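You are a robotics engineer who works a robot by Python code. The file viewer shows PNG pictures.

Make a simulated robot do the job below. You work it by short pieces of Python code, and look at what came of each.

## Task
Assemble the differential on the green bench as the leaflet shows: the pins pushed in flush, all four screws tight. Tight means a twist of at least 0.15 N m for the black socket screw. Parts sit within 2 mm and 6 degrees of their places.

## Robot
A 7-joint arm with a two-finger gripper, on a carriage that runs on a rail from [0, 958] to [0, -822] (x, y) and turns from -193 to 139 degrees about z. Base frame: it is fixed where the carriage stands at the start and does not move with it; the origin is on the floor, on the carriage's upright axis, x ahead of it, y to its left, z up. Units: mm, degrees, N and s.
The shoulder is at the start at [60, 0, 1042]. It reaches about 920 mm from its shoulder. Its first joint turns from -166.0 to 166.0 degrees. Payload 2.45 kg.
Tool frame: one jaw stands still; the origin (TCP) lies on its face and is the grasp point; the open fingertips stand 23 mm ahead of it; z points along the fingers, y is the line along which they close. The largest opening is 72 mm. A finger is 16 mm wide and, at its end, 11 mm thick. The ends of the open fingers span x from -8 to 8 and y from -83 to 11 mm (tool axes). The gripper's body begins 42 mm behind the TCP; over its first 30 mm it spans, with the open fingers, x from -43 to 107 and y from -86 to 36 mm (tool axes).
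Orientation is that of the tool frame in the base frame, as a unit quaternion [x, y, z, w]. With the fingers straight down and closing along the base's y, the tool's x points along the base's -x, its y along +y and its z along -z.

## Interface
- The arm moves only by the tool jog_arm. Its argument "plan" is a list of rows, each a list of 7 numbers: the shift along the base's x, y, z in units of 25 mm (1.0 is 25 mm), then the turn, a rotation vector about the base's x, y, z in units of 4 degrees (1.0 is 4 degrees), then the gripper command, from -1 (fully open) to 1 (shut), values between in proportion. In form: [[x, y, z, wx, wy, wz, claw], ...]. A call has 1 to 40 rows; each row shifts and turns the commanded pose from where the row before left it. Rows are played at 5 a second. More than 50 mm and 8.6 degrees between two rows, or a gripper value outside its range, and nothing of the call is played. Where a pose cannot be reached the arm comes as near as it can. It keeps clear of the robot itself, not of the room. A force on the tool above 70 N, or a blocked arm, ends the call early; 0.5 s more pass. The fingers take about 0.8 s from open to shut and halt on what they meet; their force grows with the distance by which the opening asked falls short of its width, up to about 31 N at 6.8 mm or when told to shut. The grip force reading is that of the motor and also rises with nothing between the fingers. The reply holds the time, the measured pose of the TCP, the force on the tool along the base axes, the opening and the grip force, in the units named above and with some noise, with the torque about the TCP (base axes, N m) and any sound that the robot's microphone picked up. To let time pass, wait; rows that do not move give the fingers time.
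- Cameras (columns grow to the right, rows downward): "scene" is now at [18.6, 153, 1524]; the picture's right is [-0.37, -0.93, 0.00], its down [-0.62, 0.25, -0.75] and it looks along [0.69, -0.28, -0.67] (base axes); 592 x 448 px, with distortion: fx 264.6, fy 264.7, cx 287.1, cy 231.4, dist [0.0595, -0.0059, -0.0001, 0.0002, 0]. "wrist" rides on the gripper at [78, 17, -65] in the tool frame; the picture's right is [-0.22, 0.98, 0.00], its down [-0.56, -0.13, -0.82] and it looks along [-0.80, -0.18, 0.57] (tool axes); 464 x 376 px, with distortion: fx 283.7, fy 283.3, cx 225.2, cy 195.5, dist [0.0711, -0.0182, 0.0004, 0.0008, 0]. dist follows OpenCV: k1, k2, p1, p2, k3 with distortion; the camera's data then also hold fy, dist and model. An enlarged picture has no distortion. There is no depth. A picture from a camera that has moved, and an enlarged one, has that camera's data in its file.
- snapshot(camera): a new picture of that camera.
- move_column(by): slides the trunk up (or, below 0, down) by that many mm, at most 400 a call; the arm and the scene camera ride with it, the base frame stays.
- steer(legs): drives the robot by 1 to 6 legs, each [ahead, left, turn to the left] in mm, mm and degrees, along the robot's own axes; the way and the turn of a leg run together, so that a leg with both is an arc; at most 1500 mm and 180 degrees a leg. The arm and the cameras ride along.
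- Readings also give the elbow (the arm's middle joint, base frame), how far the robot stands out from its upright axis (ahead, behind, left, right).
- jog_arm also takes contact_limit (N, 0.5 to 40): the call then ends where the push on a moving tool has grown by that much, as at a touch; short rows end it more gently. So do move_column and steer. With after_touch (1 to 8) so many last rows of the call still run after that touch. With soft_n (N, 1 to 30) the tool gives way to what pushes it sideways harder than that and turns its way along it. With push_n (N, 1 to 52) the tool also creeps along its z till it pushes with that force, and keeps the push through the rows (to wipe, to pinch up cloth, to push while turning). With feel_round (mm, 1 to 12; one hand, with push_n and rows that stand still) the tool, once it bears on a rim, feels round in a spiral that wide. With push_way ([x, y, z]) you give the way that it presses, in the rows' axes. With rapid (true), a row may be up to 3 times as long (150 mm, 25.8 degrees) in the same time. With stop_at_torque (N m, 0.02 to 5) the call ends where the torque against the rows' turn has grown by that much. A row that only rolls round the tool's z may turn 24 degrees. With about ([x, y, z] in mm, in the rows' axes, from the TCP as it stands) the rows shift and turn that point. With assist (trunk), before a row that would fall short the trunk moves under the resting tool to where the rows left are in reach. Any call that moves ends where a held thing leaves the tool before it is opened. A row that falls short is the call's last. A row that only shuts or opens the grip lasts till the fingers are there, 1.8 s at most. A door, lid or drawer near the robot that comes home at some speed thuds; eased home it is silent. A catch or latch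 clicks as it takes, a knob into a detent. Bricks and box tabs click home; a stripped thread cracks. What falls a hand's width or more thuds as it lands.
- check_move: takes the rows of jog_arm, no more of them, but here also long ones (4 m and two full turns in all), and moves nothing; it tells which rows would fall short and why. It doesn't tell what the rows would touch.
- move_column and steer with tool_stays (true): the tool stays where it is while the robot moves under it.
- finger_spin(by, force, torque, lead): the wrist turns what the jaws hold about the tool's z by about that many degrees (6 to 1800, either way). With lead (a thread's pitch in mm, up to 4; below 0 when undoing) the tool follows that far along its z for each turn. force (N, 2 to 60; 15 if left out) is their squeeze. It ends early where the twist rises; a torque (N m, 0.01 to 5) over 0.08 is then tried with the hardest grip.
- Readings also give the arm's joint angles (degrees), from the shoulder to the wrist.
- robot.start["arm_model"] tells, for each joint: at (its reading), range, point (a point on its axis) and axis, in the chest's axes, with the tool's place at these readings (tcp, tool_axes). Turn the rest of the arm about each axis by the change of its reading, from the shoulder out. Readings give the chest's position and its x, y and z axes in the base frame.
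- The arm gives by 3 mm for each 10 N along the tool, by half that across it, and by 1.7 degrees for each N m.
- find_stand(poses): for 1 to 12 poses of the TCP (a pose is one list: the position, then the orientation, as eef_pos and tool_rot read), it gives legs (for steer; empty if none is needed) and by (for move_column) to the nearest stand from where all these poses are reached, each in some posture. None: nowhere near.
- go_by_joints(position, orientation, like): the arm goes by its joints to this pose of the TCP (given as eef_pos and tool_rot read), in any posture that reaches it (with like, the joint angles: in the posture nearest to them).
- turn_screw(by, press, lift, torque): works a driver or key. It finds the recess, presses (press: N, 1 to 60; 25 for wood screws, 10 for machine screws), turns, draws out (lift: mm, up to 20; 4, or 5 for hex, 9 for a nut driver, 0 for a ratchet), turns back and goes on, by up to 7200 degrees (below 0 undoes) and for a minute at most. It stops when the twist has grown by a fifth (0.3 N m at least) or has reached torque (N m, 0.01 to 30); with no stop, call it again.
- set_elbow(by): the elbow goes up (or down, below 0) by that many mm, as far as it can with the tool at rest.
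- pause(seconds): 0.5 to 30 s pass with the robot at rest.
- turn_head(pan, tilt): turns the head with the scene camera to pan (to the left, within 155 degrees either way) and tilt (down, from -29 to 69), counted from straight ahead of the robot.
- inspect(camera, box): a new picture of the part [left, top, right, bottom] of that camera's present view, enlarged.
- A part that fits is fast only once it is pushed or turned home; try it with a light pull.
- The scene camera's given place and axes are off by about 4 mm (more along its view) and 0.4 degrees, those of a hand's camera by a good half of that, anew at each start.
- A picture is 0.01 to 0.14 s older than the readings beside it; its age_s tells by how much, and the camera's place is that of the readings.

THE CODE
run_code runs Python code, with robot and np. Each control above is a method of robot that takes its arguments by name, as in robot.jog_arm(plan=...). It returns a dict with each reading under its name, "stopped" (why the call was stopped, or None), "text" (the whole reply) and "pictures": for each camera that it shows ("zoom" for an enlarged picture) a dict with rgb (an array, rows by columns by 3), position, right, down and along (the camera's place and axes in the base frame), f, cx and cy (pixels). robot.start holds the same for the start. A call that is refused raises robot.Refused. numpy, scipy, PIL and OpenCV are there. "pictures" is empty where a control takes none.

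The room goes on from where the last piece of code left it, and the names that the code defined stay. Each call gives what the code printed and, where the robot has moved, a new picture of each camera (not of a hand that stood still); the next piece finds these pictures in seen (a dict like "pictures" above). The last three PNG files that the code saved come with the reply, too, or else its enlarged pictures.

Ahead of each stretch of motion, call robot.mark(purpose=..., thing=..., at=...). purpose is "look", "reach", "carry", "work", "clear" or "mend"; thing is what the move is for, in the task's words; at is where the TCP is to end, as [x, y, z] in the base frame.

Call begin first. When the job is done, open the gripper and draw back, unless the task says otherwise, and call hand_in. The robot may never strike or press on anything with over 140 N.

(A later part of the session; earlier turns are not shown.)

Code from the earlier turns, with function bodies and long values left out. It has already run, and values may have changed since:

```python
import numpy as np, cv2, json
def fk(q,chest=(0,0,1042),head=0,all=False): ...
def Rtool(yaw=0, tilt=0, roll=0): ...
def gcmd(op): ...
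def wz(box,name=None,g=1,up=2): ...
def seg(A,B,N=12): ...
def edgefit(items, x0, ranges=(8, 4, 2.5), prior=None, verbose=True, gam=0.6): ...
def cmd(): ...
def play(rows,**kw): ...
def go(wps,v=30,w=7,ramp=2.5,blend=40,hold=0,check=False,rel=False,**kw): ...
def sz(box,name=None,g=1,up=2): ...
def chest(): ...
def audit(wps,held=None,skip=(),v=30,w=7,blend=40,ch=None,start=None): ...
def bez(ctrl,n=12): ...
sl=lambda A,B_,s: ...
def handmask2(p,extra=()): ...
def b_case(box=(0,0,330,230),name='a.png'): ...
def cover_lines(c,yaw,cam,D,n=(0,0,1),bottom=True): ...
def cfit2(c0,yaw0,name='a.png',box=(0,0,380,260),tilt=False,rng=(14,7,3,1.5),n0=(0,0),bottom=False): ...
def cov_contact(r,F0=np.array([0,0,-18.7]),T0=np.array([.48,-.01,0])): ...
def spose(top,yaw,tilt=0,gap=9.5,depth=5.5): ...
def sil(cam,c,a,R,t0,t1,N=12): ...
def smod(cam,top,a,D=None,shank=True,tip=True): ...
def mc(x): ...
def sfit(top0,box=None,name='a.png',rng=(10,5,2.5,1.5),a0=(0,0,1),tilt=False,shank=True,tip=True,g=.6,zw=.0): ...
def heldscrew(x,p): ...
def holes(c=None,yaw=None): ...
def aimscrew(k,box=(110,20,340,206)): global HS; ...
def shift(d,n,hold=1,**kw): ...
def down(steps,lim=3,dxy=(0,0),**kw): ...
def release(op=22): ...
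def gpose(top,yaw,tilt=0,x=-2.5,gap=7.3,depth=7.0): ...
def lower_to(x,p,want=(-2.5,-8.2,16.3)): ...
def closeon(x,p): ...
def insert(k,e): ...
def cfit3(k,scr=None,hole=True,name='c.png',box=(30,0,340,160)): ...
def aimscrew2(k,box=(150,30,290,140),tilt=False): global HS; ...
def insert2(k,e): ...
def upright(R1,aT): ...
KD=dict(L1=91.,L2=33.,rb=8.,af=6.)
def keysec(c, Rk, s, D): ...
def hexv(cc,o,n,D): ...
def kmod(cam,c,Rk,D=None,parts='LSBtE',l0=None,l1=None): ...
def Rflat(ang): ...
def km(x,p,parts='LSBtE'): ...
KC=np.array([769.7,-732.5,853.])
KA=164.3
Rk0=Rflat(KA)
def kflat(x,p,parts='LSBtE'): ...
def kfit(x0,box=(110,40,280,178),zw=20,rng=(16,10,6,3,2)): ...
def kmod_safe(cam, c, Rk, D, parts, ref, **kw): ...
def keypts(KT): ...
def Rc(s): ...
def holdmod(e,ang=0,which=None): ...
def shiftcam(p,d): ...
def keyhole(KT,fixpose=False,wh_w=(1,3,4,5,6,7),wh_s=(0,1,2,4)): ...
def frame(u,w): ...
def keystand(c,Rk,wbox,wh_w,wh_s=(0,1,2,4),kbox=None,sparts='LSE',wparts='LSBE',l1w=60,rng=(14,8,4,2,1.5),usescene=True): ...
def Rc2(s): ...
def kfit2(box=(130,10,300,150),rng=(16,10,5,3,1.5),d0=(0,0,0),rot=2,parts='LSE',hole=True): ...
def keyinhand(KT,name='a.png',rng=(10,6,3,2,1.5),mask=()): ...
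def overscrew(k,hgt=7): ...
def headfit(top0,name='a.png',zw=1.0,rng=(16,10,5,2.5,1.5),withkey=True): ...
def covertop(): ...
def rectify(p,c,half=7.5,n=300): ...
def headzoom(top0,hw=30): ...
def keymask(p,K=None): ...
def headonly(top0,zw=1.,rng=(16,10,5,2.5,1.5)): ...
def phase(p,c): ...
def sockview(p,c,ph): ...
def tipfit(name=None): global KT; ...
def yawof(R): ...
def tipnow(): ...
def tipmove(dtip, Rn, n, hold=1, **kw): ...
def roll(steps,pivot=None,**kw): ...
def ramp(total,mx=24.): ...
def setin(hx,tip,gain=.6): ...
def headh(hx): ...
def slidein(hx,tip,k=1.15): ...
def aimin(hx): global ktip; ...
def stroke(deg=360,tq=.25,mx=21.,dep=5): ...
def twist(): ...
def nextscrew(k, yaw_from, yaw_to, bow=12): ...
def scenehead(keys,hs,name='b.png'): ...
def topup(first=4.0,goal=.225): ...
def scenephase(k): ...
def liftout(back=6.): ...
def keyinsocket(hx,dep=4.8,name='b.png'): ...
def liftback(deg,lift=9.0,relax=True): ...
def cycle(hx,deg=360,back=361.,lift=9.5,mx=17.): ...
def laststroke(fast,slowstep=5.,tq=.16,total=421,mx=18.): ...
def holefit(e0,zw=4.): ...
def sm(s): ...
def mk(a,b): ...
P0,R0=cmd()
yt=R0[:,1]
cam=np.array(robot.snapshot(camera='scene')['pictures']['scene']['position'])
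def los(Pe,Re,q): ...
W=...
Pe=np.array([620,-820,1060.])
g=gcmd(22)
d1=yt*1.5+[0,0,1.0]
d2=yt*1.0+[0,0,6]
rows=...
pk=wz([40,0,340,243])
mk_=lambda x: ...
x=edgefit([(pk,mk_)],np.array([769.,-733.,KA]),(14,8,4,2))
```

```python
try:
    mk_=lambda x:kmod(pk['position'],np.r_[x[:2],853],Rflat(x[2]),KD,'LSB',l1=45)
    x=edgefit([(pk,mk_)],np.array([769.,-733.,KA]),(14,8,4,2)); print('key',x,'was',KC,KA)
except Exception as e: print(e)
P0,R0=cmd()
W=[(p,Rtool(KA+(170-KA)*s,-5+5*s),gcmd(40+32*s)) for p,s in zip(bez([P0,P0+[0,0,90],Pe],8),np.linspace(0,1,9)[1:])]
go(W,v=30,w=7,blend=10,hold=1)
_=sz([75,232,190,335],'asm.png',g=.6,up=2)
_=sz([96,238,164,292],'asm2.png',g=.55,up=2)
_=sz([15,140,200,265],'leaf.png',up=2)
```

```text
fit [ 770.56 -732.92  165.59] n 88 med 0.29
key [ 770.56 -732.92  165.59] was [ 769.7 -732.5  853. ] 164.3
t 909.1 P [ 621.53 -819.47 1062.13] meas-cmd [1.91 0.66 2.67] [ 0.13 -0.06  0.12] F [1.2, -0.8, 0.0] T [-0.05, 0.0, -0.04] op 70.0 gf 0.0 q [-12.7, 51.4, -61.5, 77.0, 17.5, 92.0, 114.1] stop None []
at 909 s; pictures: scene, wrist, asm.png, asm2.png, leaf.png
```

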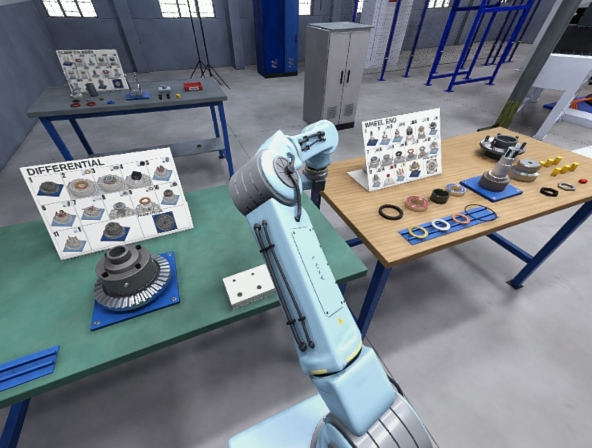

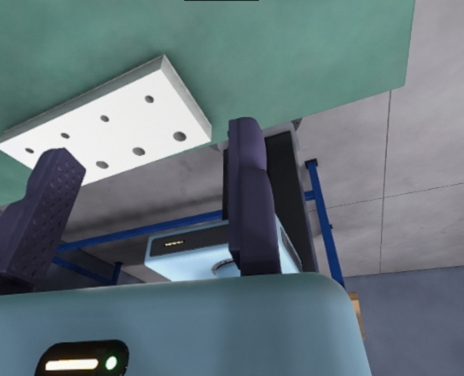

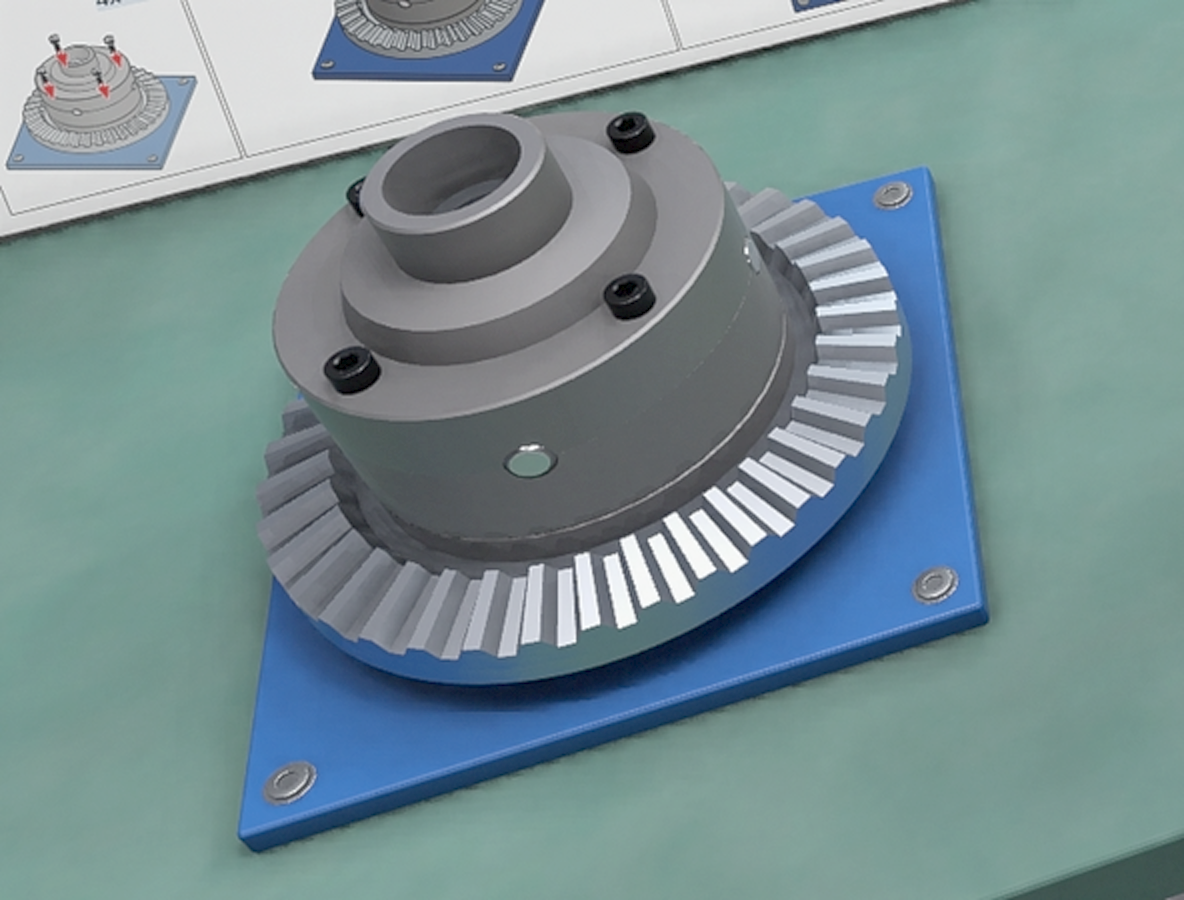

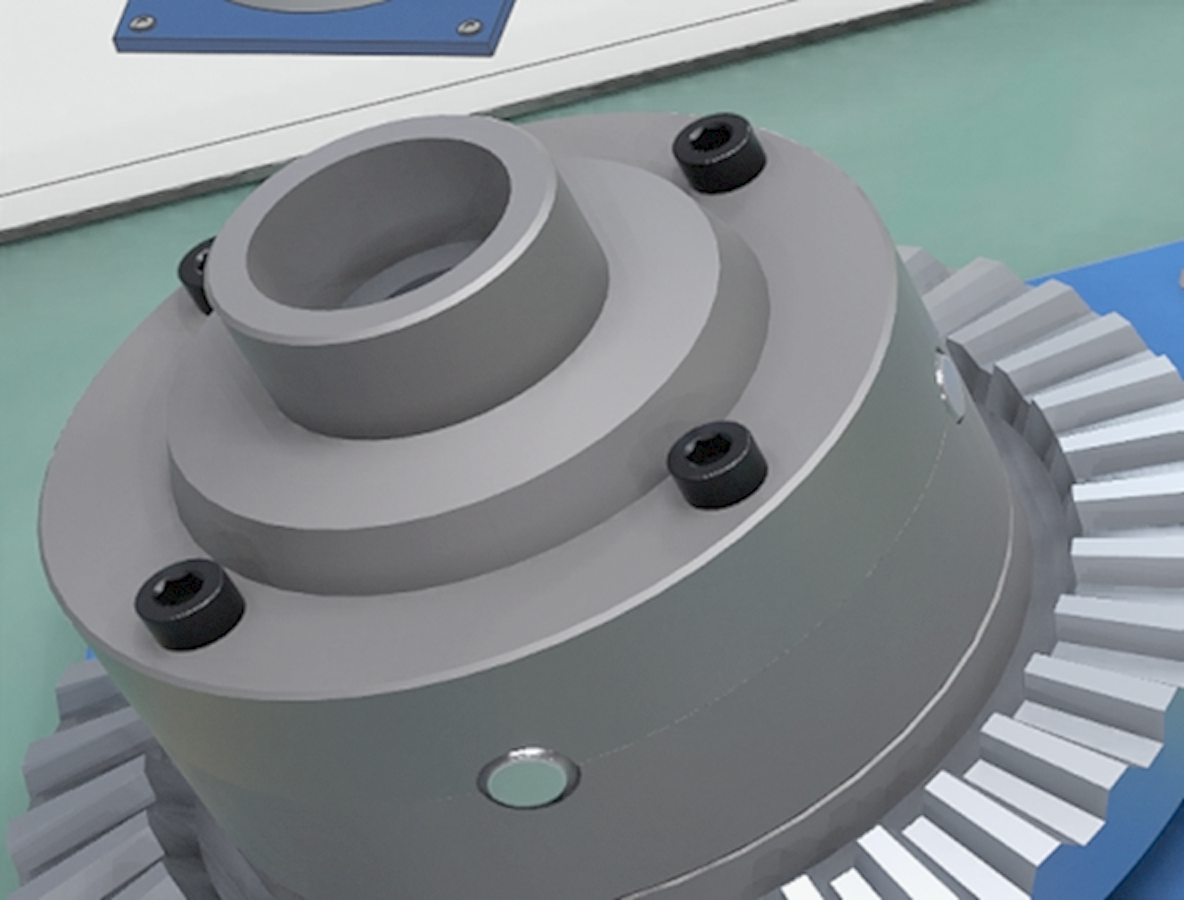

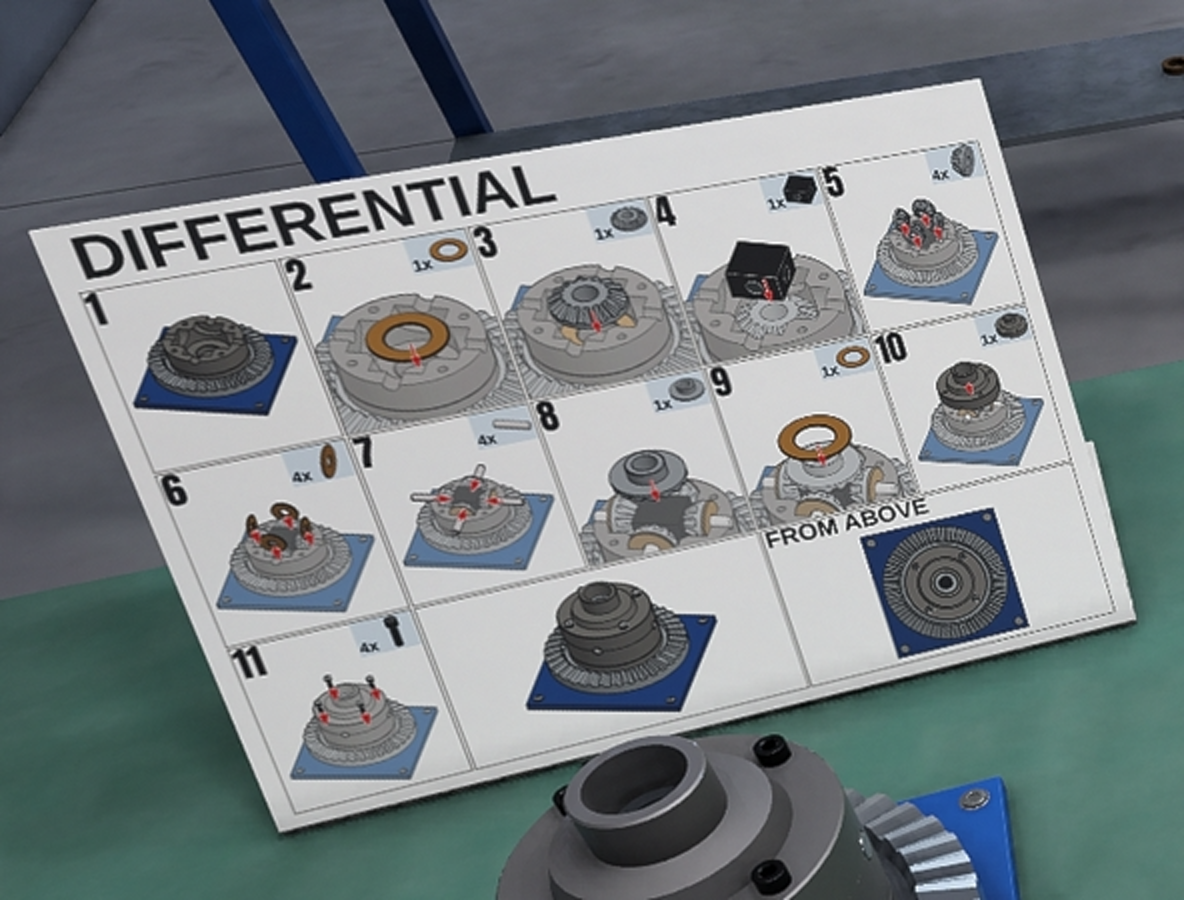

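Request:
hand_in()

```text
Handed in.
```

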